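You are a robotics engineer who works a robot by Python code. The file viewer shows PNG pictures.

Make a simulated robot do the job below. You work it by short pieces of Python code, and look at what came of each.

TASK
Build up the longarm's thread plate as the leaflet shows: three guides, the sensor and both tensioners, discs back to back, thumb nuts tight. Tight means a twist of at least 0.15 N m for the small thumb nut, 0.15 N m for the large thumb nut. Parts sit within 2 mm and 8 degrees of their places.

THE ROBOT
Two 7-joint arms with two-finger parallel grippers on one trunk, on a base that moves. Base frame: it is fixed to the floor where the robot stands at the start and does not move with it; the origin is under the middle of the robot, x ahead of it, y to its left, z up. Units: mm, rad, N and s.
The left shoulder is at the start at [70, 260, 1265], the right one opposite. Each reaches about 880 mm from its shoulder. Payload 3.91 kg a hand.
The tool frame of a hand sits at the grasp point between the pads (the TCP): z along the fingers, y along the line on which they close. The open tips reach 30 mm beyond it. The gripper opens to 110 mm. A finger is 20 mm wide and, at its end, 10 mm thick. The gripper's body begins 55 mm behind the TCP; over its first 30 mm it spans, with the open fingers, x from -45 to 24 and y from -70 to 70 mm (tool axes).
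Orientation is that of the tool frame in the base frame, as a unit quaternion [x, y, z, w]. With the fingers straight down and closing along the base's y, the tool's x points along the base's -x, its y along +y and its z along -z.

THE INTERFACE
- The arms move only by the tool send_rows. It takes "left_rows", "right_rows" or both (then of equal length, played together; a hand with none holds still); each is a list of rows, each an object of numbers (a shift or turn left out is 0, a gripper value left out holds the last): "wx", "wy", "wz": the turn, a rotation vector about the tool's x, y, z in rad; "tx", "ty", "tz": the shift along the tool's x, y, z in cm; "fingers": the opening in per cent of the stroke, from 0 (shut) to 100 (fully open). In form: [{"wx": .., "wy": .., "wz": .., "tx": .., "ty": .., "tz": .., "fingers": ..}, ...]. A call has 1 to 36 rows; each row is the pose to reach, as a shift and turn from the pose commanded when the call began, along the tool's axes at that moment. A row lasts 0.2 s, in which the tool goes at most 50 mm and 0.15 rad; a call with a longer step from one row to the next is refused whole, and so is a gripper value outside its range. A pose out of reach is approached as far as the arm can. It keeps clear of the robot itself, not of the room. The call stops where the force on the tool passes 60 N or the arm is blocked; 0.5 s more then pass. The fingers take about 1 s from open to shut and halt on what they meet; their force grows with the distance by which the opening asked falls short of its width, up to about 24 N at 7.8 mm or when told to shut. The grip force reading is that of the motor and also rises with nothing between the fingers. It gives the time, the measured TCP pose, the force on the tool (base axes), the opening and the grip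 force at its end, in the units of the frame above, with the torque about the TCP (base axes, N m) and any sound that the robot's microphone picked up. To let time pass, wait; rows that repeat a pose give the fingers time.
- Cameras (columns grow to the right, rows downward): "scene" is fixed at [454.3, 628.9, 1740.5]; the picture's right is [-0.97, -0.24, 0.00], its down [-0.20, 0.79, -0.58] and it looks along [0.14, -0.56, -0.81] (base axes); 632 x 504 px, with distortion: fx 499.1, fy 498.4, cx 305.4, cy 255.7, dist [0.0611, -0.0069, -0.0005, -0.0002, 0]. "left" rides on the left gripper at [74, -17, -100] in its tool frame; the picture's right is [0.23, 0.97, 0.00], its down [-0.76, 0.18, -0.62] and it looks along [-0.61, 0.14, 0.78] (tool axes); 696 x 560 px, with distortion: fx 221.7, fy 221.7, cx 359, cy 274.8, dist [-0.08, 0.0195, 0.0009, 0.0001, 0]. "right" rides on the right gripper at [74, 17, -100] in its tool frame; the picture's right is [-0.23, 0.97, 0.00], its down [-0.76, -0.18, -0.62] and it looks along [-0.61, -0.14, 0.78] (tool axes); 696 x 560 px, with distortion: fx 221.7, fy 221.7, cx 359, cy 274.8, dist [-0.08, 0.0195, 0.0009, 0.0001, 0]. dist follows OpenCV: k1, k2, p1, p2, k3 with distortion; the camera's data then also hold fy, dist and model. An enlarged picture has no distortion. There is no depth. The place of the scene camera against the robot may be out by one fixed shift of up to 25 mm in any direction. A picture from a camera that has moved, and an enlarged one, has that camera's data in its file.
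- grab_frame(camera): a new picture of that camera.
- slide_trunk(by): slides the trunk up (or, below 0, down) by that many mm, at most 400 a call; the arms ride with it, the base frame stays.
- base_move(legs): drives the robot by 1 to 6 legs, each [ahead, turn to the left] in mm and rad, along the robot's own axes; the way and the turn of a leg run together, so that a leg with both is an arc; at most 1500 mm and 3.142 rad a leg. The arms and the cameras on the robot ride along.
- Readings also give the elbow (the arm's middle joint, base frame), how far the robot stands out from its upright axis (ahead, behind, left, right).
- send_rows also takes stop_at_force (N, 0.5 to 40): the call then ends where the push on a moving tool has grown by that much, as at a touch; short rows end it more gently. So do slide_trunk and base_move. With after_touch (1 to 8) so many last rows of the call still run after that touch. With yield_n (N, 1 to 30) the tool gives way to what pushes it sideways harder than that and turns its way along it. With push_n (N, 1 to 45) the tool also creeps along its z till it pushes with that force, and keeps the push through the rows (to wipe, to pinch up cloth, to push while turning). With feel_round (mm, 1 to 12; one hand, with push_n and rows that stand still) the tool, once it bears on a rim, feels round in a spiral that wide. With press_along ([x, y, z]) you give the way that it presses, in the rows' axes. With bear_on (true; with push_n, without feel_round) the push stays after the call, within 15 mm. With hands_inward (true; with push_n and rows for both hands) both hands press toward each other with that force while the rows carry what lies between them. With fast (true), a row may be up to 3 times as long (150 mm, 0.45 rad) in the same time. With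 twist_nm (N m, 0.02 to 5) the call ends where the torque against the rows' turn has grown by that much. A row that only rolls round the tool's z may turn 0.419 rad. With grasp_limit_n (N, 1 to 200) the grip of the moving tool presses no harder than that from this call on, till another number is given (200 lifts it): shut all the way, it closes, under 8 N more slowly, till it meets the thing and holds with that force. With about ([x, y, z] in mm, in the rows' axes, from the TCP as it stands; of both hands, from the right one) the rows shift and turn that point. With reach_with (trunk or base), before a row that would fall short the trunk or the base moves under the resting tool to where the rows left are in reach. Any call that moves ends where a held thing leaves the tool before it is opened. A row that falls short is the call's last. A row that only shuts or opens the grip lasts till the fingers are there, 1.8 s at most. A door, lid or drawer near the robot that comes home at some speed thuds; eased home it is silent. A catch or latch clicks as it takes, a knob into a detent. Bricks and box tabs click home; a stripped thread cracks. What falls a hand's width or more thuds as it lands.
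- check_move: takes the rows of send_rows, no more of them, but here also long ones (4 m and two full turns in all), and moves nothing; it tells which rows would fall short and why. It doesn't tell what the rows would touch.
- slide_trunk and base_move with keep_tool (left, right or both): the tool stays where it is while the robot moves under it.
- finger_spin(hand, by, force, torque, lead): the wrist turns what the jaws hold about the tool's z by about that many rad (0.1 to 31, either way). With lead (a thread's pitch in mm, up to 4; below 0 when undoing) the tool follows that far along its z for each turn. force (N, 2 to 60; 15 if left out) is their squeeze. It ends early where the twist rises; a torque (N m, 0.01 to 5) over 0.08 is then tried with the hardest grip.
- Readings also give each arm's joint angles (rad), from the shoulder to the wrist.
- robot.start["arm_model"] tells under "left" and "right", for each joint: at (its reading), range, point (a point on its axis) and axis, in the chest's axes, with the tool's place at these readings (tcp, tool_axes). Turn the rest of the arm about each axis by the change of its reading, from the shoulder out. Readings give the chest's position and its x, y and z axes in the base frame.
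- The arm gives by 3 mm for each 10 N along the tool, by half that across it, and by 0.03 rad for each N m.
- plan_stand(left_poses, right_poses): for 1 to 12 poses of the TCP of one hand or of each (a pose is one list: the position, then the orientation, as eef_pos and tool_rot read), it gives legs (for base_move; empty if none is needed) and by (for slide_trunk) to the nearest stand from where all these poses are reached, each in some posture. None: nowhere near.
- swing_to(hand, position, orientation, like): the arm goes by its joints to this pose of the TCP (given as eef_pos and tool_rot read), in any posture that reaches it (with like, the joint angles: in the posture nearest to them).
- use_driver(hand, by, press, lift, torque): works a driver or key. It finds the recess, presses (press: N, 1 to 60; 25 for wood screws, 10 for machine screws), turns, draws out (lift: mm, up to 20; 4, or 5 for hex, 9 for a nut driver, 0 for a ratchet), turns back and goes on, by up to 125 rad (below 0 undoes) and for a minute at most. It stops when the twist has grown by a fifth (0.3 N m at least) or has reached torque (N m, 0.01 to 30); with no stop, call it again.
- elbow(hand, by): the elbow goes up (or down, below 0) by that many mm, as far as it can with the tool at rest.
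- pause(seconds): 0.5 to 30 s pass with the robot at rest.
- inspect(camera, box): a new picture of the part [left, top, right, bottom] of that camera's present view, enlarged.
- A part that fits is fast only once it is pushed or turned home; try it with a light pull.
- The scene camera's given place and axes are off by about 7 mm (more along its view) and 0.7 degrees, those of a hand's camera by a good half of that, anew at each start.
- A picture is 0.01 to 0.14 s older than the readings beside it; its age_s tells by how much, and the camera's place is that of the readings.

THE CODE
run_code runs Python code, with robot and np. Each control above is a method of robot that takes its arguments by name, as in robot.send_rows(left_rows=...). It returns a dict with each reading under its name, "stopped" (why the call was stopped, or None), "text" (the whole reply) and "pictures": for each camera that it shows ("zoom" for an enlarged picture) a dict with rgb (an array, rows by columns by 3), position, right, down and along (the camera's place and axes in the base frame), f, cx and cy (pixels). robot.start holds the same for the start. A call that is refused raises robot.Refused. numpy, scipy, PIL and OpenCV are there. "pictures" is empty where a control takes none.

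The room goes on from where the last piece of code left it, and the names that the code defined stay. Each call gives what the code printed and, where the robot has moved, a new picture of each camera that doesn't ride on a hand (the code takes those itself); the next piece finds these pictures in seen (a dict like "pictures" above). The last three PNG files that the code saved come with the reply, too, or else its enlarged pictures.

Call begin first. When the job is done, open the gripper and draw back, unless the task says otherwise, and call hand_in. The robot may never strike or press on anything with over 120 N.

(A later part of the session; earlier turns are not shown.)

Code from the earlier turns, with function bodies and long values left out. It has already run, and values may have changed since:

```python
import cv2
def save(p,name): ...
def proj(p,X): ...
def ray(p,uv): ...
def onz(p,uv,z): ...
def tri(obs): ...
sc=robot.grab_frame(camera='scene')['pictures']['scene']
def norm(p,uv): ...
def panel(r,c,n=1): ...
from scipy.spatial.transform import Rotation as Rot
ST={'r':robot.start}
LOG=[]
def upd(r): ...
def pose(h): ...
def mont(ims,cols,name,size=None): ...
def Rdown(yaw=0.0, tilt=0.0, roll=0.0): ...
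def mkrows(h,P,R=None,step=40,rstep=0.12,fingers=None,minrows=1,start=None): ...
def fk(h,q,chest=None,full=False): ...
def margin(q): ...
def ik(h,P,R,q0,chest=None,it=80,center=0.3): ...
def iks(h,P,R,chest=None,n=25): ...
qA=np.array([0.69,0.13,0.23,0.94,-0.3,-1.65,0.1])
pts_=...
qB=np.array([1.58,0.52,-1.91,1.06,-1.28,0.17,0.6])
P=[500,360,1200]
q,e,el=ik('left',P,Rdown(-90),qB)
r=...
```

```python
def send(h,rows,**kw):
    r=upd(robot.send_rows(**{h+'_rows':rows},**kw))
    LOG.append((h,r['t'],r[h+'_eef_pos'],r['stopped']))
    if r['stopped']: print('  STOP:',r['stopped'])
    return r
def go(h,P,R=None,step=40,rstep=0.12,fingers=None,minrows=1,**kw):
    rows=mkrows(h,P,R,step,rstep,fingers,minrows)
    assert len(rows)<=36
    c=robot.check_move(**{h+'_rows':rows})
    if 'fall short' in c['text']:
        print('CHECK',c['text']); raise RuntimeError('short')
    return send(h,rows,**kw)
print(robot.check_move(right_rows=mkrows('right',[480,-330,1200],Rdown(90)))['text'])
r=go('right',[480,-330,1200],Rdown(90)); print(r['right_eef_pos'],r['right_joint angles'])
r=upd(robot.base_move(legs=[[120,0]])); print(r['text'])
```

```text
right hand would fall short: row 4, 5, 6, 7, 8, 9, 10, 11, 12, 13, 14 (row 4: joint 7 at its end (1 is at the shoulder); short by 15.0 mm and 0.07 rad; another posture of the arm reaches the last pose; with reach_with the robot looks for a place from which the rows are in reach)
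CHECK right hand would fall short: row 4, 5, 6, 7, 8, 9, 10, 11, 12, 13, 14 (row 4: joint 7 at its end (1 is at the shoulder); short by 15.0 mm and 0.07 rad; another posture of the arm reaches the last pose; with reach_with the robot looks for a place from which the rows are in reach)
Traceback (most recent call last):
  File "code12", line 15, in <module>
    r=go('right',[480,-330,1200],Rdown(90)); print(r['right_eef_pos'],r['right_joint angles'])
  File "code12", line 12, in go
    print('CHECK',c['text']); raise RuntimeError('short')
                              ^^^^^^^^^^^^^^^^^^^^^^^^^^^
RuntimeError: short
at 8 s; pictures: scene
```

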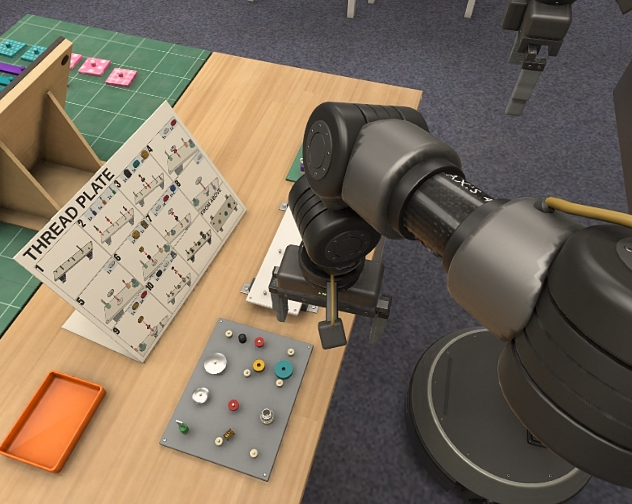

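```python
qBr=np.array([2.11,0.8,-2.13,1.88,-1.32,0.31,0.])
for yaw in [-90,0,90,180]:
    for q7 in [-2,0,2]:
        q0=qBr.copy(); q0[6]=q7
        q,e,el=ik('right',[500,-340,1200],Rdown(yaw),q0)
        if e<1: print(yaw,q,el); break
```

```text
-90 [ 2.11  0.76 -2.13  1.89 -1.29  0.31 -2.07] [ 329.31 -501.11 1515.25]
0 [ 2.09  0.77 -2.08  1.89 -1.33  0.3   2.64] [ 330.5  -503.65 1508.35]
90 [ 2.11  0.76 -2.12  1.89 -1.3   0.31  1.07] [ 329.69 -501.67 1513.54]
180 [ 2.11  0.76 -2.12  1.89 -1.3   0.31 -0.5 ] [ 329.66 -501.67 1513.61]
at 8 s; pictures: none, as the robot has not moved
```

```python
P=[500,-340,1200]
q,e,el=ik('right',P,Rdown(90),[2.11,0.76,-2.12,1.89,-1.3,0.31,1.07])
r=upd(robot.swing_to(hand='right',position=P,orientation=list(Rdown(90).as_quat()),like=list(q))); print(r['right_eef_pos'],r['right_joint angles'],r['stopped'])
r=upd(robot.base_move(legs=[[120,0]])); print(r['text'])
```

```text
[499.8, -342.0, 1200.0] [2.091, 0.768, -2.098, 1.892, -1.309, 0.304, 1.068] None
t: 14.0
left_eef_pos: [619.7, 360.6, 1199.8]
left_tool_rot: [0.707, 0.707, -0.001, -0.001]
left_wrist_force: [0.1, 0.7, 0.8]
left_wrist_torque: [0.02, 0.0, -0.02]
left_grip_width: 110.0
left_finger_force: 0.1
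left_joint angles: [2.119, 0.792, -2.147, 1.873, -1.3, 0.311, 1.011]
left_elbow: [441.1, 513.1, 1513.7]
right_eef_pos: [620.8, -340.3, 1199.6]
right_tool_rot: [0.707, -0.707, -0.002, -0.001]
right_wrist_force: [-0.7, 0.3, -0.5]
right_wrist_torque: [0.02, -0.02, 0.03]
right_grip_width: 109.9
right_finger_force: 0.2
right_joint angles: [2.091, 0.766, -2.098, 1.892, -1.311, 0.304, 1.066]
right_elbow: [451.8, -505.5, 1512.5]
trunk travel left (down, up): [-890.0, 50.0]
robot x, y, heading: [122.0, -4.6, -0.003]
stands out: [570.0, 284.0, 593.0, 583.0]
chest position: [121.5, -0.2, 1380.3]
chest axes: [[1.0, 0.0005, 0.0004], [-0.0005, 1.0, 0.0], [-0.0004, 0.0, 1.0]]
at 14 s; pictures: scene
```

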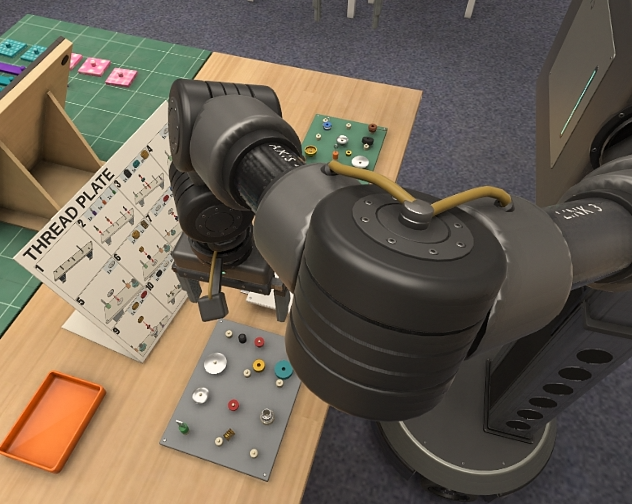

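```python
r=go('left',[630,300,1030],Rdown(-90)); print(r['left_eef_pos'],r['left_joint angles'],r['chest position'])
r=go('right',[600,-260,1030],Rdown(90)); print(r['right_eef_pos'],r['right_joint angles'],r['chest position'])
def grab(c): return robot.grab_frame(camera=c)['pictures'][c]
pl=grab('left');pr=grab('right')
mont([pl['rgb'],pr['rgb']],2,'m.png')
```

```text
[632.0, 302.0, 1029.7] [1.714, 0.641, -2.155, 1.766, -1.061, 0.023, 1.098] [120.6, -0.6, 1381.8]
[599.2, -259.6, 1029.4] [1.703, 0.597, -2.114, 1.915, -1.091, -0.044, 1.276] [120.6, -0.7, 1378.8]
at 17 s; pictures: scene, m.png
```

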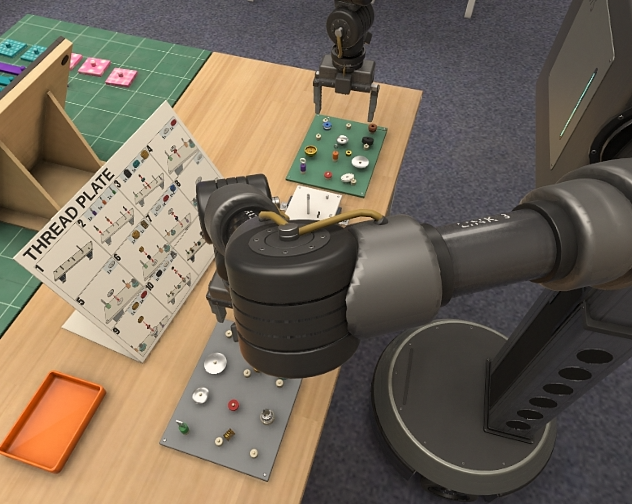

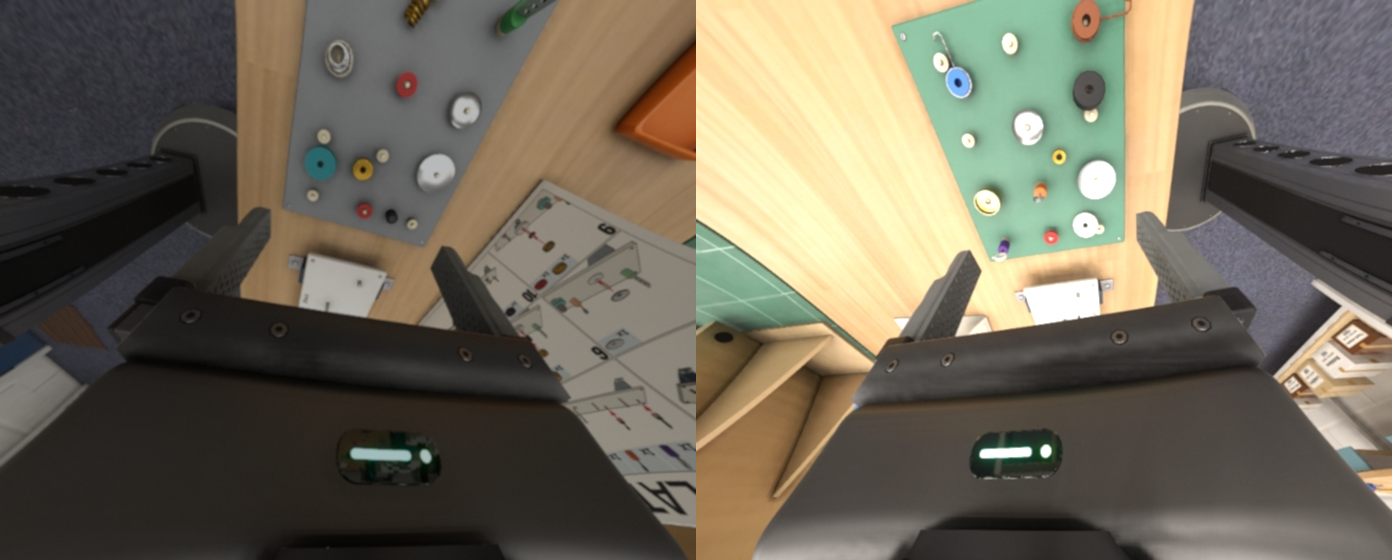

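```python
CAL={'left':np.zeros(6),'right':np.zeros(6),'scene':np.zeros(6)}
def fix(p,cal=None):
    c=CAL[p['cam']] if cal is None else cal
    M=np.array([p['raw_right'],p['raw_down'],p['raw_along']]).T
    M=Rot.from_matrix(M).as_matrix()
    q=dict(p); q['position']=np.array(p['raw_pos'])+M@c[:3]
    M2=M@Rot.from_rotvec(c[3:]).as_matrix()
    q['right'],q['down'],q['along']=M2.T
    return q
def wrap(p,cam):
    p=dict(p); p['cam']=cam
    p['raw_pos']=p['position'];p['raw_right']=p['right'];p['raw_down']=p['down'];p['raw_along']=p['along']
    return fix(p)
def grab(c): return wrap(robot.grab_frame(camera=c)['pictures'][c],c)
def zoom(c,X,half=25,base=None):
    b=grab(c) if base is None else base
    X=np.array(X,float); uv=proj(b,X)[0]; H_,W_=b['rgb'].shape[:2]
    d=X-b['position']; dist=np.linalg.norm(d); d/=dist
    a=np.cross(d,b['down']);a/=np.linalg.norm(a);e=np.cross(a,d)
    ring=np.array([X+half*(np.cos(t)*a+np.sin(t)*e) for t in np.linspace(0,6.28,12)])
    U=proj(b,ring); hw=max(np.abs(U[:,0]-uv[0]).max(),np.abs(U[:,1]-uv[1]).max()*W_/H_,W_/14); hh=hw*H_/W_
    cx=np.clip(uv[0],hw,W_-hw); cy=np.clip(uv[1],hh,H_-hh)
    box=[int(max(0,cx-hw)),int(max(0,cy-hh)),int(min(W_,cx+hw)),int(min(H_,cy+hh))]
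    return wrap(robot.inspect(camera=c,box=box)['pictures']['zoom'],c)
def plane(p,C,U,V,half=25,res=0.1,halfv=None):
    hv=half if halfv is None else halfv
    n=int(round(2*half/res)); m=int(round(2*hv/res))
    a=(np.arange(n)-(n-1)/2)*res; b=(np.arange(m)-(m-1)/2)*res
    X=np.array(C,float)+a[None,:,None]*np.array(U,float)+b[:,None,None]*np.array(V,float)
    uv=proj(p,X.reshape(-1,3)).reshape(m,n,2).astype(np.float32)
    return cv2.remap(p['rgb'],uv[...,0],uv[...,1],cv2.INTER_CUBIC)
def top(p,C,half=25,res=0.1): return plane(p,C,[0,-1,0],[-1,0,0],half,res)   # up = +x, left = +y
def grid(im,res,step=5,col=(0,255,255)):
    im=im.copy();m,n=im.shape[:2]
    for k in range(-40,41):
        x=int(round((n-1)/2+k*step/res)); y=int(round((m-1)/2+k*step/res))
        L=14 if k==0 else 6
        cv2.line(im,(x,0),(x,L),col,1);cv2.line(im,(0,y),(L,y),col,1);cv2.line(im,(x,m-1),(x,m-1-L),col,1);cv2.line(im,(n-1,y),(n-1-L,y),col,1)
    cv2.drawMarker(im,(n//2,m//2),col,cv2.MARKER_CROSS,10,1)
    return im
pl=grab('left');pr=grab('right')
sc=wrap(sc,'scene')
print(tri([(pl,(405,84)),(sc,(233,405))]),tri([(pl,(365,210)),(sc,(259,342))]),tri([(pr,(1051-696,237)),(sc,(328,174))]))
a=top(pl,[640,340,880],160,0.4); b=top(pr,[600,-300,880],160,0.4)
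mont([grid(a,0.4,20),grid(b,0.4,20)],2,'m.png')
z1=zoom('left',onz(pl,(365,210),890),base=pl); z2=zoom('right',onz(pr,(1086-696,225),885),base=pr)
mont([z1['rgb'],z2['rgb']],2,'m2.png')
```

```text
(array([636.61, 393.05, 946.21]), array([3., 3.])) (array([628.8 , 294.5 , 956.78]), array([12.88, 12.88])) (array([ 612.78, -204.89,  889.78]), array([3.22, 3.22]))
at 17 s; pictures: m.png, m2.png
```

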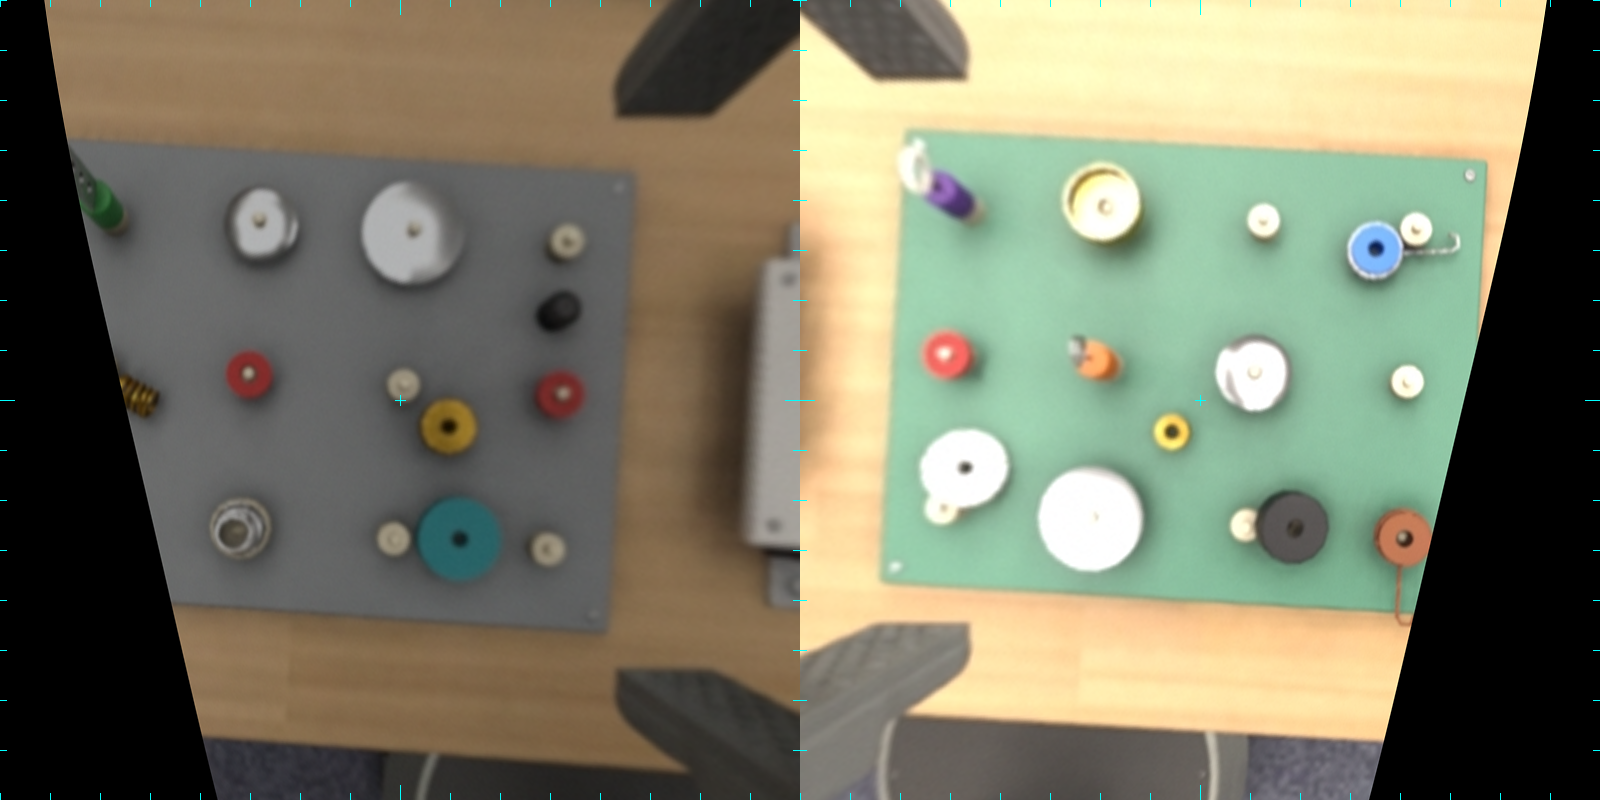

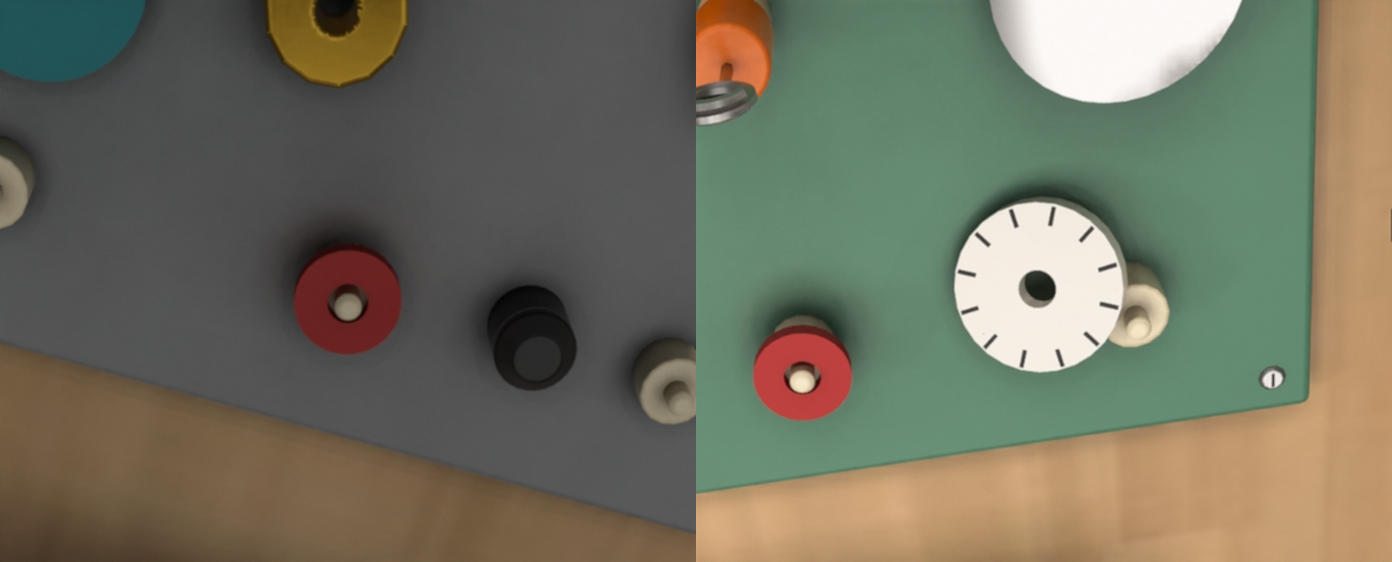

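```python
from scipy import ndimage, optimize, signal
def circ(p,C,r,search=4,dr=0.12,res=0.08,U=(0,-1,0),V=(-1,0,0),sign=0,mask=None):
    U=np.array(U,float);V=np.array(V,float)
    half=r*(1+dr)+search+1.5
    res=max(res,half/160)
    im=plane(p,C,U,V,half,res); n=im.shape[0]
    f=np.sqrt(im.astype(np.float32)+8)
    f=cv2.GaussianBlur(f,(0,0),1.2)
    gx=cv2.Sobel(f,cv2.CV_32F,1,0)/8; gy=cv2.Sobel(f,cv2.CV_32F,0,1)/8
    a=(gx*gx).sum(2);b=(gx*gy).sum(2);c=(gy*gy).sum(2); m=a+c; w=1/(m+0.12**2)
    c2=(a-c)*w; s2=2*b*w; m=m*w
    best=None; S=int(search/res)
    for rr in np.arange(r*(1-dr),r*(1+dr)+1e-6,res*1.5):
        R=rr/res; k=int(R+3); yy,xx=np.mgrid[-k:k+1,-k:k+1]; rad=np.hypot(xx,yy); th=np.arctan2(yy,xx)
        K=np.exp(-0.5*((rad-R)/1.0)**2); K/=K.sum()
        sc_=cv2.filter2D(c2,-1,(K*np.cos(2*th)).astype(np.float32))+cv2.filter2D(s2,-1,(K*np.sin(2*th)).astype(np.float32))
        sub=sc_[n//2-S:n//2+S+1,n//2-S:n//2+S+1]; i,j=np.unravel_index(sub.argmax(),sub.shape)
        if best is None or sub[i,j]>best[0]: best=(sub[i,j],j+n//2-S,i+n//2-S,R)
    score,x0,y0,R=best
    th=np.linspace(0,2*np.pi,120,endpoint=False)
    for itn in range(2):
        t=np.arange(-3,3.01,0.25)
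        xs=(x0+(R+t[None])*np.cos(th)[:,None]).astype(np.float32); ys=(y0+(R+t[None])*np.sin(th)[:,None]).astype(np.float32)
        G=cv2.remap(gx,xs,ys,cv2.INTER_CUBIC)*np.cos(th)[:,None,None]+cv2.remap(gy,xs,ys,cv2.INTER_CUBIC)*np.sin(th)[:,None,None]
        G=np.sqrt((G**2).sum(2)); k=G.argmax(1); ok=(k>0)&(k<len(t)-1)&(G.max(1)>0.04)
        px=x0+(R+t[k])*np.cos(th); py=y0+(R+t[k])*np.sin(th)
        if ok.sum()<20: break
        s=optimize.least_squares(lambda v:np.hypot(px[ok]-v[0],py[ok]-v[1])-v[2],[x0,y0,R],loss='cauchy',f_scale=0.5)
        x0,y0,R=s.x
    X=np.array(C,float)+U*(x0-(n-1)/2)*res+V*(y0-(n-1)/2)*res
    vis=im.copy()
    for a_ in th[::4]: cv2.circle(vis,(int(round(x0+R*np.cos(a_))),int(round(y0+R*np.sin(a_)))),1,(0,255,0),-1)
    return dict(X=X,r=R*res,score=float(score),uv=proj(p,X)[0],p=p,vis=vis,ok=ok.mean())
def t2w(C,px,res,n=800): return np.array([C[0]-(px[1]-(n-1)/2)*res,C[1]-(px[0]-(n-1)/2)*res,C[2]])
FL={'f1':(t2w([640,340,880],(249,375),.4),9),'f2':(t2w([640,340,880],(560,395),.4),9),'teal':(t2w([640,340,880],(460,539),.4),16.5),'bnut':(t2w([640,340,880],(449,426),.4),11)}
FR={'f3':(t2w([600,-300,880],(147,354),.4),9.5),'blue':(t2w([600,-300,880],(576,248),.4),3.4),'spacer':(t2w([600,-300,880],(371,431),.4),7),'brown':(t2w([600,-300,880],(604,538),.4),3.4),'dial':(t2w([600,-300,880],(165,467),.4),3.2)}
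ims=[];OBS={'left':[],'right':[]}
for h,F,b in [('left',FL,pl),('right',FR,pr)]:
    for k,(X,r_) in F.items():
        c=circ(zoom(h,X,20,b),X,r_,search=2); print(h,k,c['X'],round(c['r'],2),round(c['score'],2),c['ok']); ims.append(c['vis']); OBS[h].append((k,0,c))
mont(ims,5,'m.png',(320,320))
```

```text
left f1 [650.75 400.24 880.  ] 9.21 0.95 1.0
left f2 [642.85 275.1  880.  ] 9.31 0.94 0.975
left teal [584.67 315.82 880.  ] 16.48 0.93 1.0
left bnut [629.86 320.08 880.  ] 10.59 0.92 0.9666666666666667
right f3 [ 617.84 -197.75  880.  ] 9.16 0.96 0.975
right blue [ 660.34 -370.18  880.  ] 3.38 0.99 1.0
right spacer [ 586.91 -288.25  880.  ] 6.68 0.97 1.0
right brown [ 544.27 -381.64  880.  ] 3.55 0.97 1.0
right dial [ 572.68 -205.19  880.  ] 3.22 0.92 0.6583333333333333
at 17 s; pictures: m.png
```

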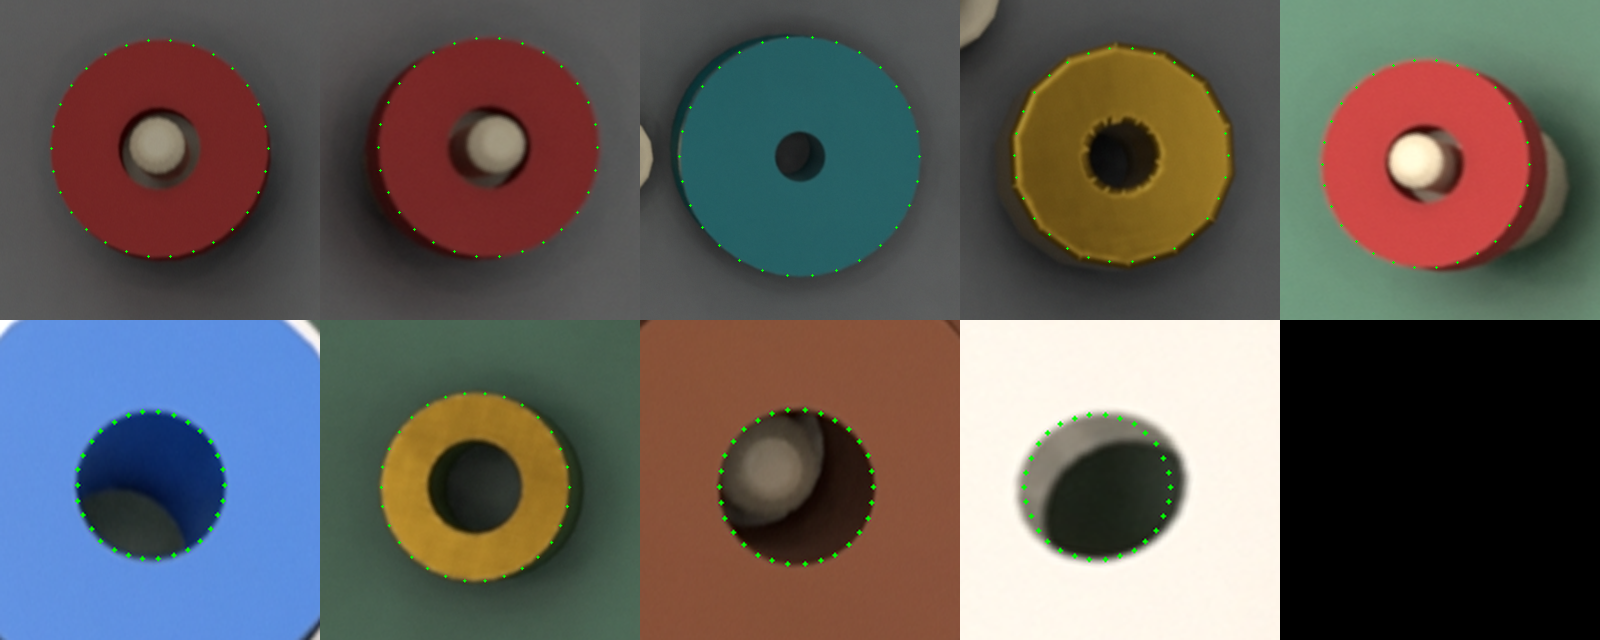

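```python
OBS['right']=[o for o in OBS['right'] if o[0]!='dial']; FR.pop('dial')
PTS={}
for h in OBS:
    for k,v,c in OBS[h]:
        PTS[k]=(onz(c['p'],c['uv'],890),c['r']*0.96)
def ba(h,verbose=True):
    names=sorted({o[0] for o in OBS[h]})
    x0=np.r_[CAL[h],np.concatenate([PTS[k][0] for k in names])]
    def res(x,prior=True):
        out=[]
        for k,v,c in OBS[h]:
            X=x[6+3*names.index(k):][:3]; p=fix(c['p'],x[:6]); o,d=ray(p,c['uv'])
            out.append(np.cross(X-o,d))
        out=np.concatenate(out)
        if prior: out=np.r_[out,x[:3]/4*0.2,x[3:6]/0.008*0.2,[(x[8+3*i]-890)/15*0.2 for i in range(len(names))]]
        return out
    s=optimize.least_squares(res,x0,loss='soft_l1',f_scale=0.4,x_scale=np.r_[1,1,1,.005,.005,.005,np.ones(len(x0)-6)])
    CAL[h]=s.x[:6]
    for i,k in enumerate(names):
        X=s.x[6+3*i:][:3]; rs=[]
        for kk,v,c in OBS[h]:
            if kk==k:
                rs.append(c['r']*(c['p']['position'][2]-X[2])/(c['p']['position'][2]-c['X'][2]))
        PTS[k]=(X,float(np.median(rs)))
    e=np.linalg.norm(res(s.x,False).reshape(-1,3),axis=1)
    if verbose:
        print('cal',CAL[h][:3],np.degrees(CAL[h][3:]),'rms',np.sqrt((e**2).mean()).round(2))
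    return e,res(s.x,False).reshape(-1,3)
def toolpose(p):
    # tool pose as read, from the camera's nominal place (4 decimals)
    cam=p['cam']; M=Rot.from_matrix(np.array([p['raw_right'],p['raw_down'],p['raw_along']]).T)
    R=M*MNT[cam][1].inv(); return np.array(p['raw_pos'])-R.apply(MNT[cam][0]),R
def lookat_mount(s):
    pos=np.array([74,17.*s,-100]); al=np.array([0,0,-4.])-pos
    return pos
MNT={}
for h,b in [('left',pl),('right',pr)]:
    P,R=pose(h); M=Rot.from_matrix(np.array([b['raw_right'],b['raw_down'],b['raw_along']]).T)
    print(h,R.inv().apply(b['raw_pos']-P),(R.inv()*M).as_matrix().T.round(4).tolist())
def visible(b,X):
    uv=proj(b,X)[0]
    if (np.array(X)-b['position'])@b['along']<20: return False
    return 40<uv[0]<656 and 25<uv[1]<285
vid=[0]
def calview(h,names,search=5):
    vid[0]+=1; b=grab(h); ims=[]
    for k in names:
        X,r_=PTS[k]
        if not visible(b,X): continue
        c=circ(zoom(h,X,r_+8,b),X,r_,search=search,dr=0.06)
        print('  ',k,(c['X']-X)[:2],round(c['r'],2),round(c['score'],2),end=';')
        if c['score']>0.8: OBS[h].append((k,vid[0],c)); ims.append(c['vis'])
    print(); return ims
ims=[]
for P,R in [([630,330,1000],Rdown(-90)),([620,270,1000],Rdown(-90)),([640,330,1010],Rdown(-45)),([600,330,1010],Rdown(-135))]:
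    go('left',P,R); ims+=calview('left',FL); ba('left')
mont(ims,8,'m.png',(200,200)); print({k:(PTS[k][0],round(PTS[k][1],2)) for k in FL})
```

```text
left [  72.9  -18.7 -101.2] [[0.2269, 0.9739, 0.0037], [-0.7609, 0.1797, -0.6235], [-0.6079, 0.1386, 0.7818]]
right [  72.67   17.74 -100.58] [[-0.229, 0.9734, -0.0007], [-0.7625, -0.1798, -0.6214], [-0.605, -0.1418, 0.7835]]
   f1 [0.3  1.44] 8.78 0.96;   f2 [0.63 2.13] 8.88 0.95;   teal [0.97 2.15] 15.67 0.93;   bnut [0.69 1.82] 10.12 0.93;
cal [-0.02  1.57 -2.25] [-0.02  0.16  1.2 ] rms 0.07
   f1 [0.01 0.3 ] 9.27 0.96;   f2 [0.09 1.13] 9.3 0.95;   teal [0.43 0.58] 16.55 0.94;   bnut [0.17 0.8 ] 10.55 0.92;
cal [-0.07  1.34 -2.  ] [0.65 0.36 1.19] rms 0.14
   f1 [-4.02 -1.43] 9.26 0.96;   f2 [-4.4  -1.16] 9.14 0.95;   teal [-4.24 -1.29] 16.48 0.94;   bnut [-4.31 -1.37] 10.43 0.95;
cal [-1.56  5.92  0.97] [0.63 0.3  1.15] rms 0.14
   f1 [-0.74  1.78] 9.22 0.96;   f2 [-0.52  1.52] 9.24 0.96;   teal [-0.59  1.72] 16.49 0.94;   bnut [-0.58  1.46] 10.8 0.92;
cal [-1.76  4.9   1.64] [0.72 0.65 1.05] rms 0.39
{'f1': (array([654.87, 399.47, 879.9 ]), 9.29), 'f2': (array([645.81, 274.1 , 879.79]), 9.32), 'teal': (array([587.54, 314.48, 876.38]), 16.7), 'bnut': (array([633.12, 319.15, 880.42]), 10.58)}
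at 24 s; pictures: scene, m.png
```

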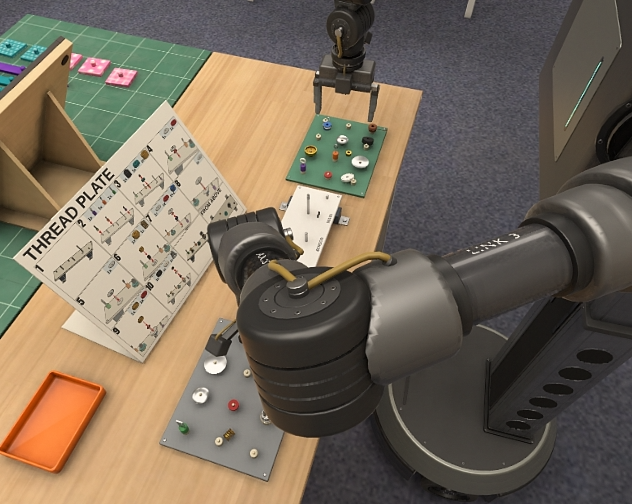

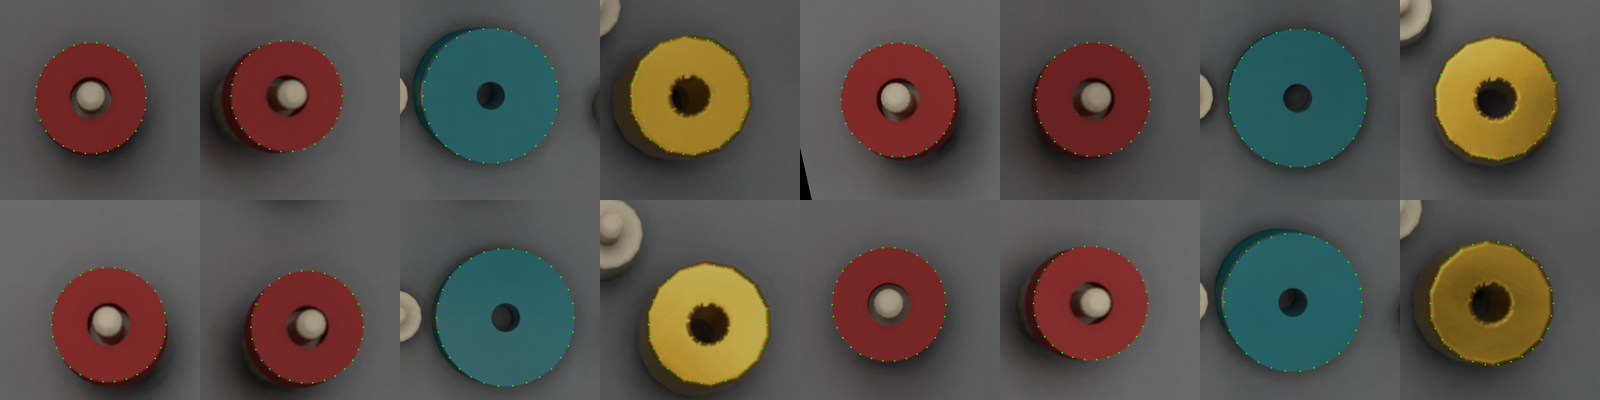

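```python
def probe(h,k,tag=''):
    b=grab(h); P,R=pose(h)
    X,r_=PTS[k]; z=zoom(h,X,r_+8,b); c=circ(z,X,r_,search=3,dr=0.04)
    M=Rot.from_matrix(np.array([b['raw_right'],b['raw_down'],b['raw_along']]).T)
    print(tag,'tcp',P,'cam',b['raw_pos'],'zoomcam',z['raw_pos'],'mount',R.inv().apply(b['raw_pos']-P),np.degrees((R.inv()*M).as_rotvec()),'seen',(c['X']-X)[:2],'uv',proj(b,c['X'])[0],ST['r']['chest position'])
go('left',[640,300,1000],Rdown(-90)); probe('left','f2','move')
for i in range(3):
    upd(robot.pause(seconds=1)); probe('left','f2','pause')
for i in range(4):
    send('left',[dict(tx=0.2*(-1)**i)]); probe('left','f2','step')
    upd(robot.pause(seconds=1)); probe('left','f2','pause')
```

```text
move tcp [ 641.5  299.  1000. ] cam [ 624.5  372.7 1100. ] zoomcam [ 624.5  372.7 1100. ] mount [ 73.75 -17.07 -99.95] [-32.5  -25.84  73.67] seen [0.74 0.46] uv [356.72 217.84] [121.1, -0.0, 1394.5]
pause tcp [ 640.9  299.2 1000.1] cam [ 624.3  373.6 1100.2] zoomcam [ 624.3  373.6 1100.2] mount [  74.12  -16.88 -100.26] [-32.43 -25.78  73.68] seen [1.01 0.33] uv [357.31 218.43] [120.9, 0.2, 1394.5]
pause tcp [ 640.9  299.1 1000.1] cam [ 624.3  373.5 1100.2] zoomcam [ 624.3  373.5 1100.2] mount [  74.12  -16.88 -100.26] [-32.43 -25.78  73.69] seen [1.06 0.35] uv [357.38 218.37] [120.8, 0.2, 1394.5]
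pause tcp [ 640.9  299.1 1000.1] cam [ 624.3  373.5 1100.2] zoomcam [ 624.3  373.5 1100.2] mount [  74.12  -16.88 -100.26] [-32.43 -25.78  73.69] seen [1.04 0.33] uv [357.35 218.38] [120.8, 0.2, 1394.5]
step tcp [ 640.6  301.9 1000.1] cam [ 624.5  375.3 1098.8] zoomcam [ 624.5  375.3 1098.8] mount [ 73.12 -16.38 -98.86] [-32.5  -25.79  73.75] seen [1.37 1.03] uv [357.16 219.66] [120.8, 0.2, 1394.5]
pause tcp [ 640.6  301.9 1000.1] cam [ 624.5  375.3 1098.8] zoomcam [ 624.5  375.3 1098.8] mount [ 73.12 -16.38 -98.86] [-32.5  -25.78  73.74] seen [1.37 1.06] uv [357.16 219.67] [120.8, 0.2, 1394.5]
step tcp [640.8 299.4 998.9] cam [ 622.7  373.6 1098.3] zoomcam [ 622.7  373.6 1098.3] mount [ 73.92 -18.38 -99.56] [-32.44 -25.76  73.83] seen [-0.66  1.12] uv [357.41 218.56] [120.9, 0.1, 1394.5]
pause tcp [640.7 299.4 998.9] cam [ 622.5  373.6 1098.3] zoomcam [ 622.5  373.6 1098.3] mount [ 73.92 -18.48 -99.56] [-32.44 -25.76  73.83] seen [-0.57  1.27] uv [357.72 218.46] [120.8, 0.2, 1394.5]
step tcp [642.1 301.  999.4] cam [ 624.3  375.6 1099.4] zoomcam [ 624.3  375.6 1099.4] mount [  74.32  -18.08 -100.16] [-32.45 -25.7   73.71] seen [0.71 1.31] uv [356.57 219.72] [120.7, 0.2, 1394.5]
pause tcp [642.1 300.9 999.3] cam [ 624.3  375.4 1099.3] zoomcam [ 624.3  375.4 1099.3] mount [  74.22  -18.08 -100.16] [-32.44 -25.69  73.73] seen [0.64 1.33] uv [356.58 219.61] [120.8, 0.1, 1394.5]
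step tcp [641.4 299.5 999.8] cam [ 622.9  374.7 1100.1] zoomcam [ 622.9  374.7 1100.1] mount [  75.06  -18.64 -100.38] [-32.46 -25.85  73.67] seen [-0.03  2.09] uv [357.56 217.97] [120.8, 0.1, 1394.5]
pause tcp [641.6 299.6 999.6] cam [ 623.1  374.7 1099.9] zoomcam [ 623.1  374.7 1099.9] mount [  74.82  -18.78 -100.46] [-32.46 -25.74  73.71] seen [-0.08  2.05] uv [357.39 218.06] [120.9, 0.2, 1394.5]
at 36 s; pictures: scene, 130_zoom.png, 133_zoom.png, 136_zoom.png
```

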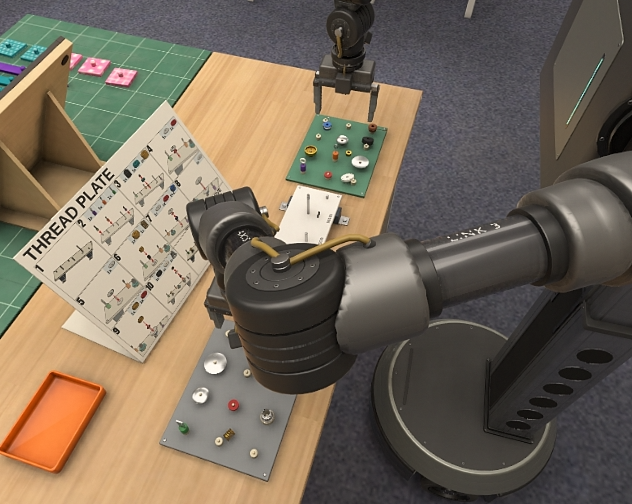

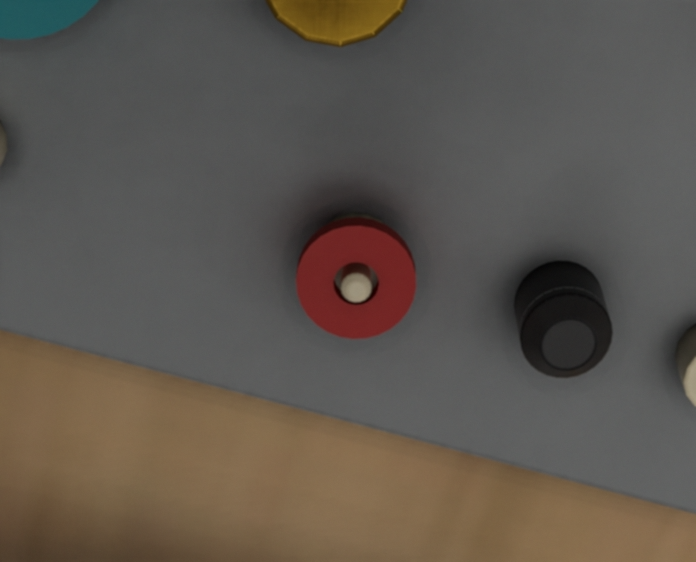

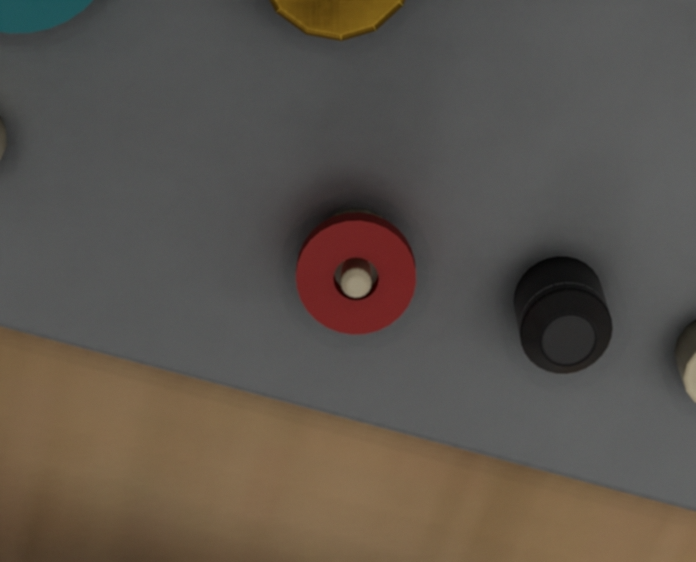

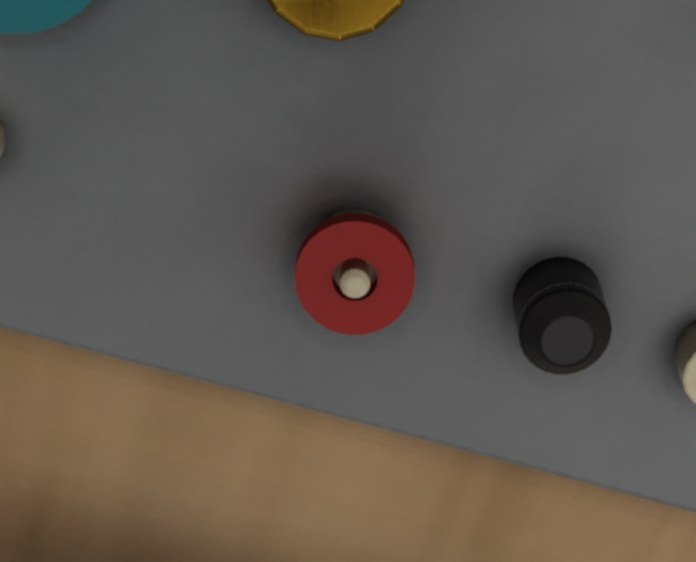

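```python
CMD={}
def resetcmd(h):
    P,R=pose(h); CMD[h]=dict(P=P,R=R,v=0.5,vr=1.0)
for h in ['left','right']: resetcmd(h)
def apply_row(h,row,about=None):
    c=CMD[h]; d=np.array([row.get(k,0) for k in('tx','ty','tz')])*10; w=Rot.from_rotvec([row.get(k,0) for k in('wx','wy','wz')])
    if about is not None: d=d+np.array(about)-w.apply(about)
    c['P']=c['P']+c['R'].apply(d); c['R']=c['R']*w
    c['v']+=0.002+(0.0008*np.linalg.norm(d))**2; c['vr']+=0.02
def fuse(h):
    c=CMD[h]; P,R=pose(h); e=P-c['P']
    if np.linalg.norm(e)>4: print('  (off command by',e,')'); return e
    K=c['v']/(c['v']+0.55); c['P']=c['P']+K*e; c['v']*=1-K
    K=c['vr']/(c['vr']+1.0); c['R']=c['R']*Rot.from_rotvec(K*(c['R'].inv()*R).as_rotvec()); c['vr']*=1-K
    return e
def send(h,rows,nofuse=False,**kw):
    r=upd(robot.send_rows(**{h+'_rows':rows},**kw))
    LOG.append((h,r['t'],r[h+'_eef_pos'],r['stopped']))
    if r['stopped'] or any(k in kw for k in('push_n','yield_n')):
        if r['stopped']: print('  STOP:',r['stopped'])
        resetcmd(h)
    else:
        apply_row(h,rows[-1],kw.get('about'))
        if not nofuse: fuse(h)
    for line in r['text'].split('\n'):
        if 'sound' in line or 'heard' in line: print('  ',line)
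    return r
def cmd(h): return CMD[h]['P'].copy(),CMD[h]['R']
def go(h,P,R=None,step=40,rstep=0.12,fingers=None,minrows=1,check=True,hold=0,**kw):
    rows=mkrows(h,P,R,step,rstep,fingers,minrows,start=cmd(h))
    rows+= [dict(rows[-1])]*hold
    assert len(rows)<=36
    if check:
        c=robot.check_move(**{h+'_rows':rows})
        if 'fall short' in c['text']:
            print('CHECK',c['text']); raise RuntimeError('short')
    return send(h,rows,**kw)
NOM={'left':np.array([74,-17,-100.]),'right':np.array([74,17,-100.])}
def wrap(p,cam):
    p=dict(p); p['cam']=cam
    p['raw_pos']=np.array(p['position']);p['raw_right']=p['right'];p['raw_down']=p['down'];p['raw_along']=p['along']
    if cam!='scene':
        P,R=pose(cam); p['read_cam']=np.array(p['position']); p['read_tcp']=P; p['read_R']=R; p['cmdP'],p['cmdR']=cmd(cam); p['q']=ST['r'][cam+'_joint angles']
    return fix(p)
OBS['left']=[]
views=[([630,330,1000],Rdown(-90)),([620,270,990],Rdown(-90)),([640,330,990],Rdown(-45)),([650,340,990],Rdown(-15)),([600,330,990],Rdown(-135)),([580,340,1000],Rdown(-180)),([600,360,1000],Rdown(-220)),
([600,330,1000],Rdown(-135,-15)),([620,380,990],Rdown(-90,-25)),([620,400,970],Rdown(-90,-40)),([620,310,1000],Rdown(-90,12)),([600,330,1000],Rdown(-90,0,20)),([650,330,1000],Rdown(-90,0,-12)),([620,320,1060],Rdown(-90)),([620,300,985],Rdown(-90))]
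for P,R in views:
    try: go('left',P,R,hold=2)
    except RuntimeError: continue
    calview('left',FL)
e,_=ba('left');print({k:(PTS[k][0],round(PTS[k][1],2)) for k in FL})
```

```text
f1 [0.17 1.2 ] 9.28 0.96;   f2 [0.29 1.81] 9.23 0.95;   teal [0.56 1.69] 16.57 0.92;   bnut [0.3  1.56] 10.57 0.93;
   f2 [ 0.15 -1.34] 9.26 0.95;   teal [ 0.34 -1.53] 16.57 0.95;   bnut [ 0.17 -1.4 ] 10.51 0.93;
   f1 [-0.13  0.91] 9.31 0.96;   f2 [-0.56  1.44] 9.22 0.95;   teal [-0.27  1.26] 16.61 0.94;   bnut [-0.42  1.2 ] 10.51 0.94;
   f1 [-0.28  0.33] 9.31 0.96;   f2 [-0.81  0.69] 9.21 0.96;   teal [-0.5   0.43] 16.61 0.94;   bnut [-0.62  0.48] 10.51 0.93;
   f1 [-0.85  0.18] 9.23 0.96;   f2 [-0.69  0.76] 9.27 0.96;   teal [-0.21  0.81] 16.49 0.92;   bnut [-0.57  0.47] 10.83 0.92;
   f1 [-0.43 -0.57] 9.23 0.96;   f2 [-0.19 -0.26] 9.32 0.96;   teal [-0.08 -0.36] 16.65 0.95;   bnut [-0.16 -0.13] 10.52 0.94;
   f1 [-0.8  -1.47] 9.21 0.96;   f2 [-0.79 -1.03] 9.33 0.96;   teal [-0.84 -1.14] 16.7 0.94;   bnut [-0.66 -0.95] 10.53 0.94;
   f1 [1.2  1.49] 9.26 0.91;   f2 [1.53 1.72] 9.28 0.95;   teal [1.86 1.86] 16.52 0.93;   bnut [1.56 1.58] 10.86 0.93;
   f1 [-1.46  3.83] 9.2 0.96;   f2 [-0.71  5.61] 9.22 0.52;   teal [-0.02  5.31] 16.33 0.84;   bnut [-0.8   5.05] 10.83 0.9;
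   f1 [-0.36  3.63] 8.73 0.09;   f2 [-0.02 -3.92] 9.25 0.09;   teal [4.   0.07] 16.32 0.1;   bnut [-1.24  4.77] 10.32 0.1;
   f1 [ 0.23 -1.76] 9.32 0.96;   f2 [-0.23 -1.62] 9.28 0.95;   teal [-0.01 -1.46] 16.66 0.94;   bnut [-0.01 -1.9 ] 10.78 0.91;
   f1 [1.02 0.38] 9.29 0.96;   f2 [1.   0.35] 9.3 0.95;   teal [1.11 0.62] 16.62 0.93;   bnut [1.06 0.5 ] 10.66 0.93;
   f1 [-0.21  1.02] 9.3 0.96;   f2 [0.04 1.26] 9.27 0.95;   teal [0.19 1.38] 16.63 0.77;   bnut [0.06 1.24] 10.63 0.93;
   f1 [-0.24  0.42] 9.32 0.96;   f2 [-0.31  0.24] 9.3 0.94;   teal [-0.27  0.42] 16.74 0.93;   bnut [-0.26  0.33] 10.6 0.95;
   f1 [-0.41  1.22] 9.28 0.95;   f2 [-0.31  1.95] 9.22 0.95;   teal [0.04 1.79] 16.58 0.94;   bnut [-0.25  1.71] 10.53 0.92;
cal [-2.49  2.06  2.64] [0.58 0.82 0.72] rms 0.69
{'f1': (array([654.9 , 401.26, 871.55]), 9.65), 'f2': (array([646.74, 271.88, 869.59]), 9.7), 'teal': (array([586.32, 313.37, 866.49]), 17.35), 'bnut': (array([633.25, 318.52, 871.  ]), 11.01)}
at 63 s; pictures: scene, 239_zoom.png, 240_zoom.png, 241_zoom.png
```

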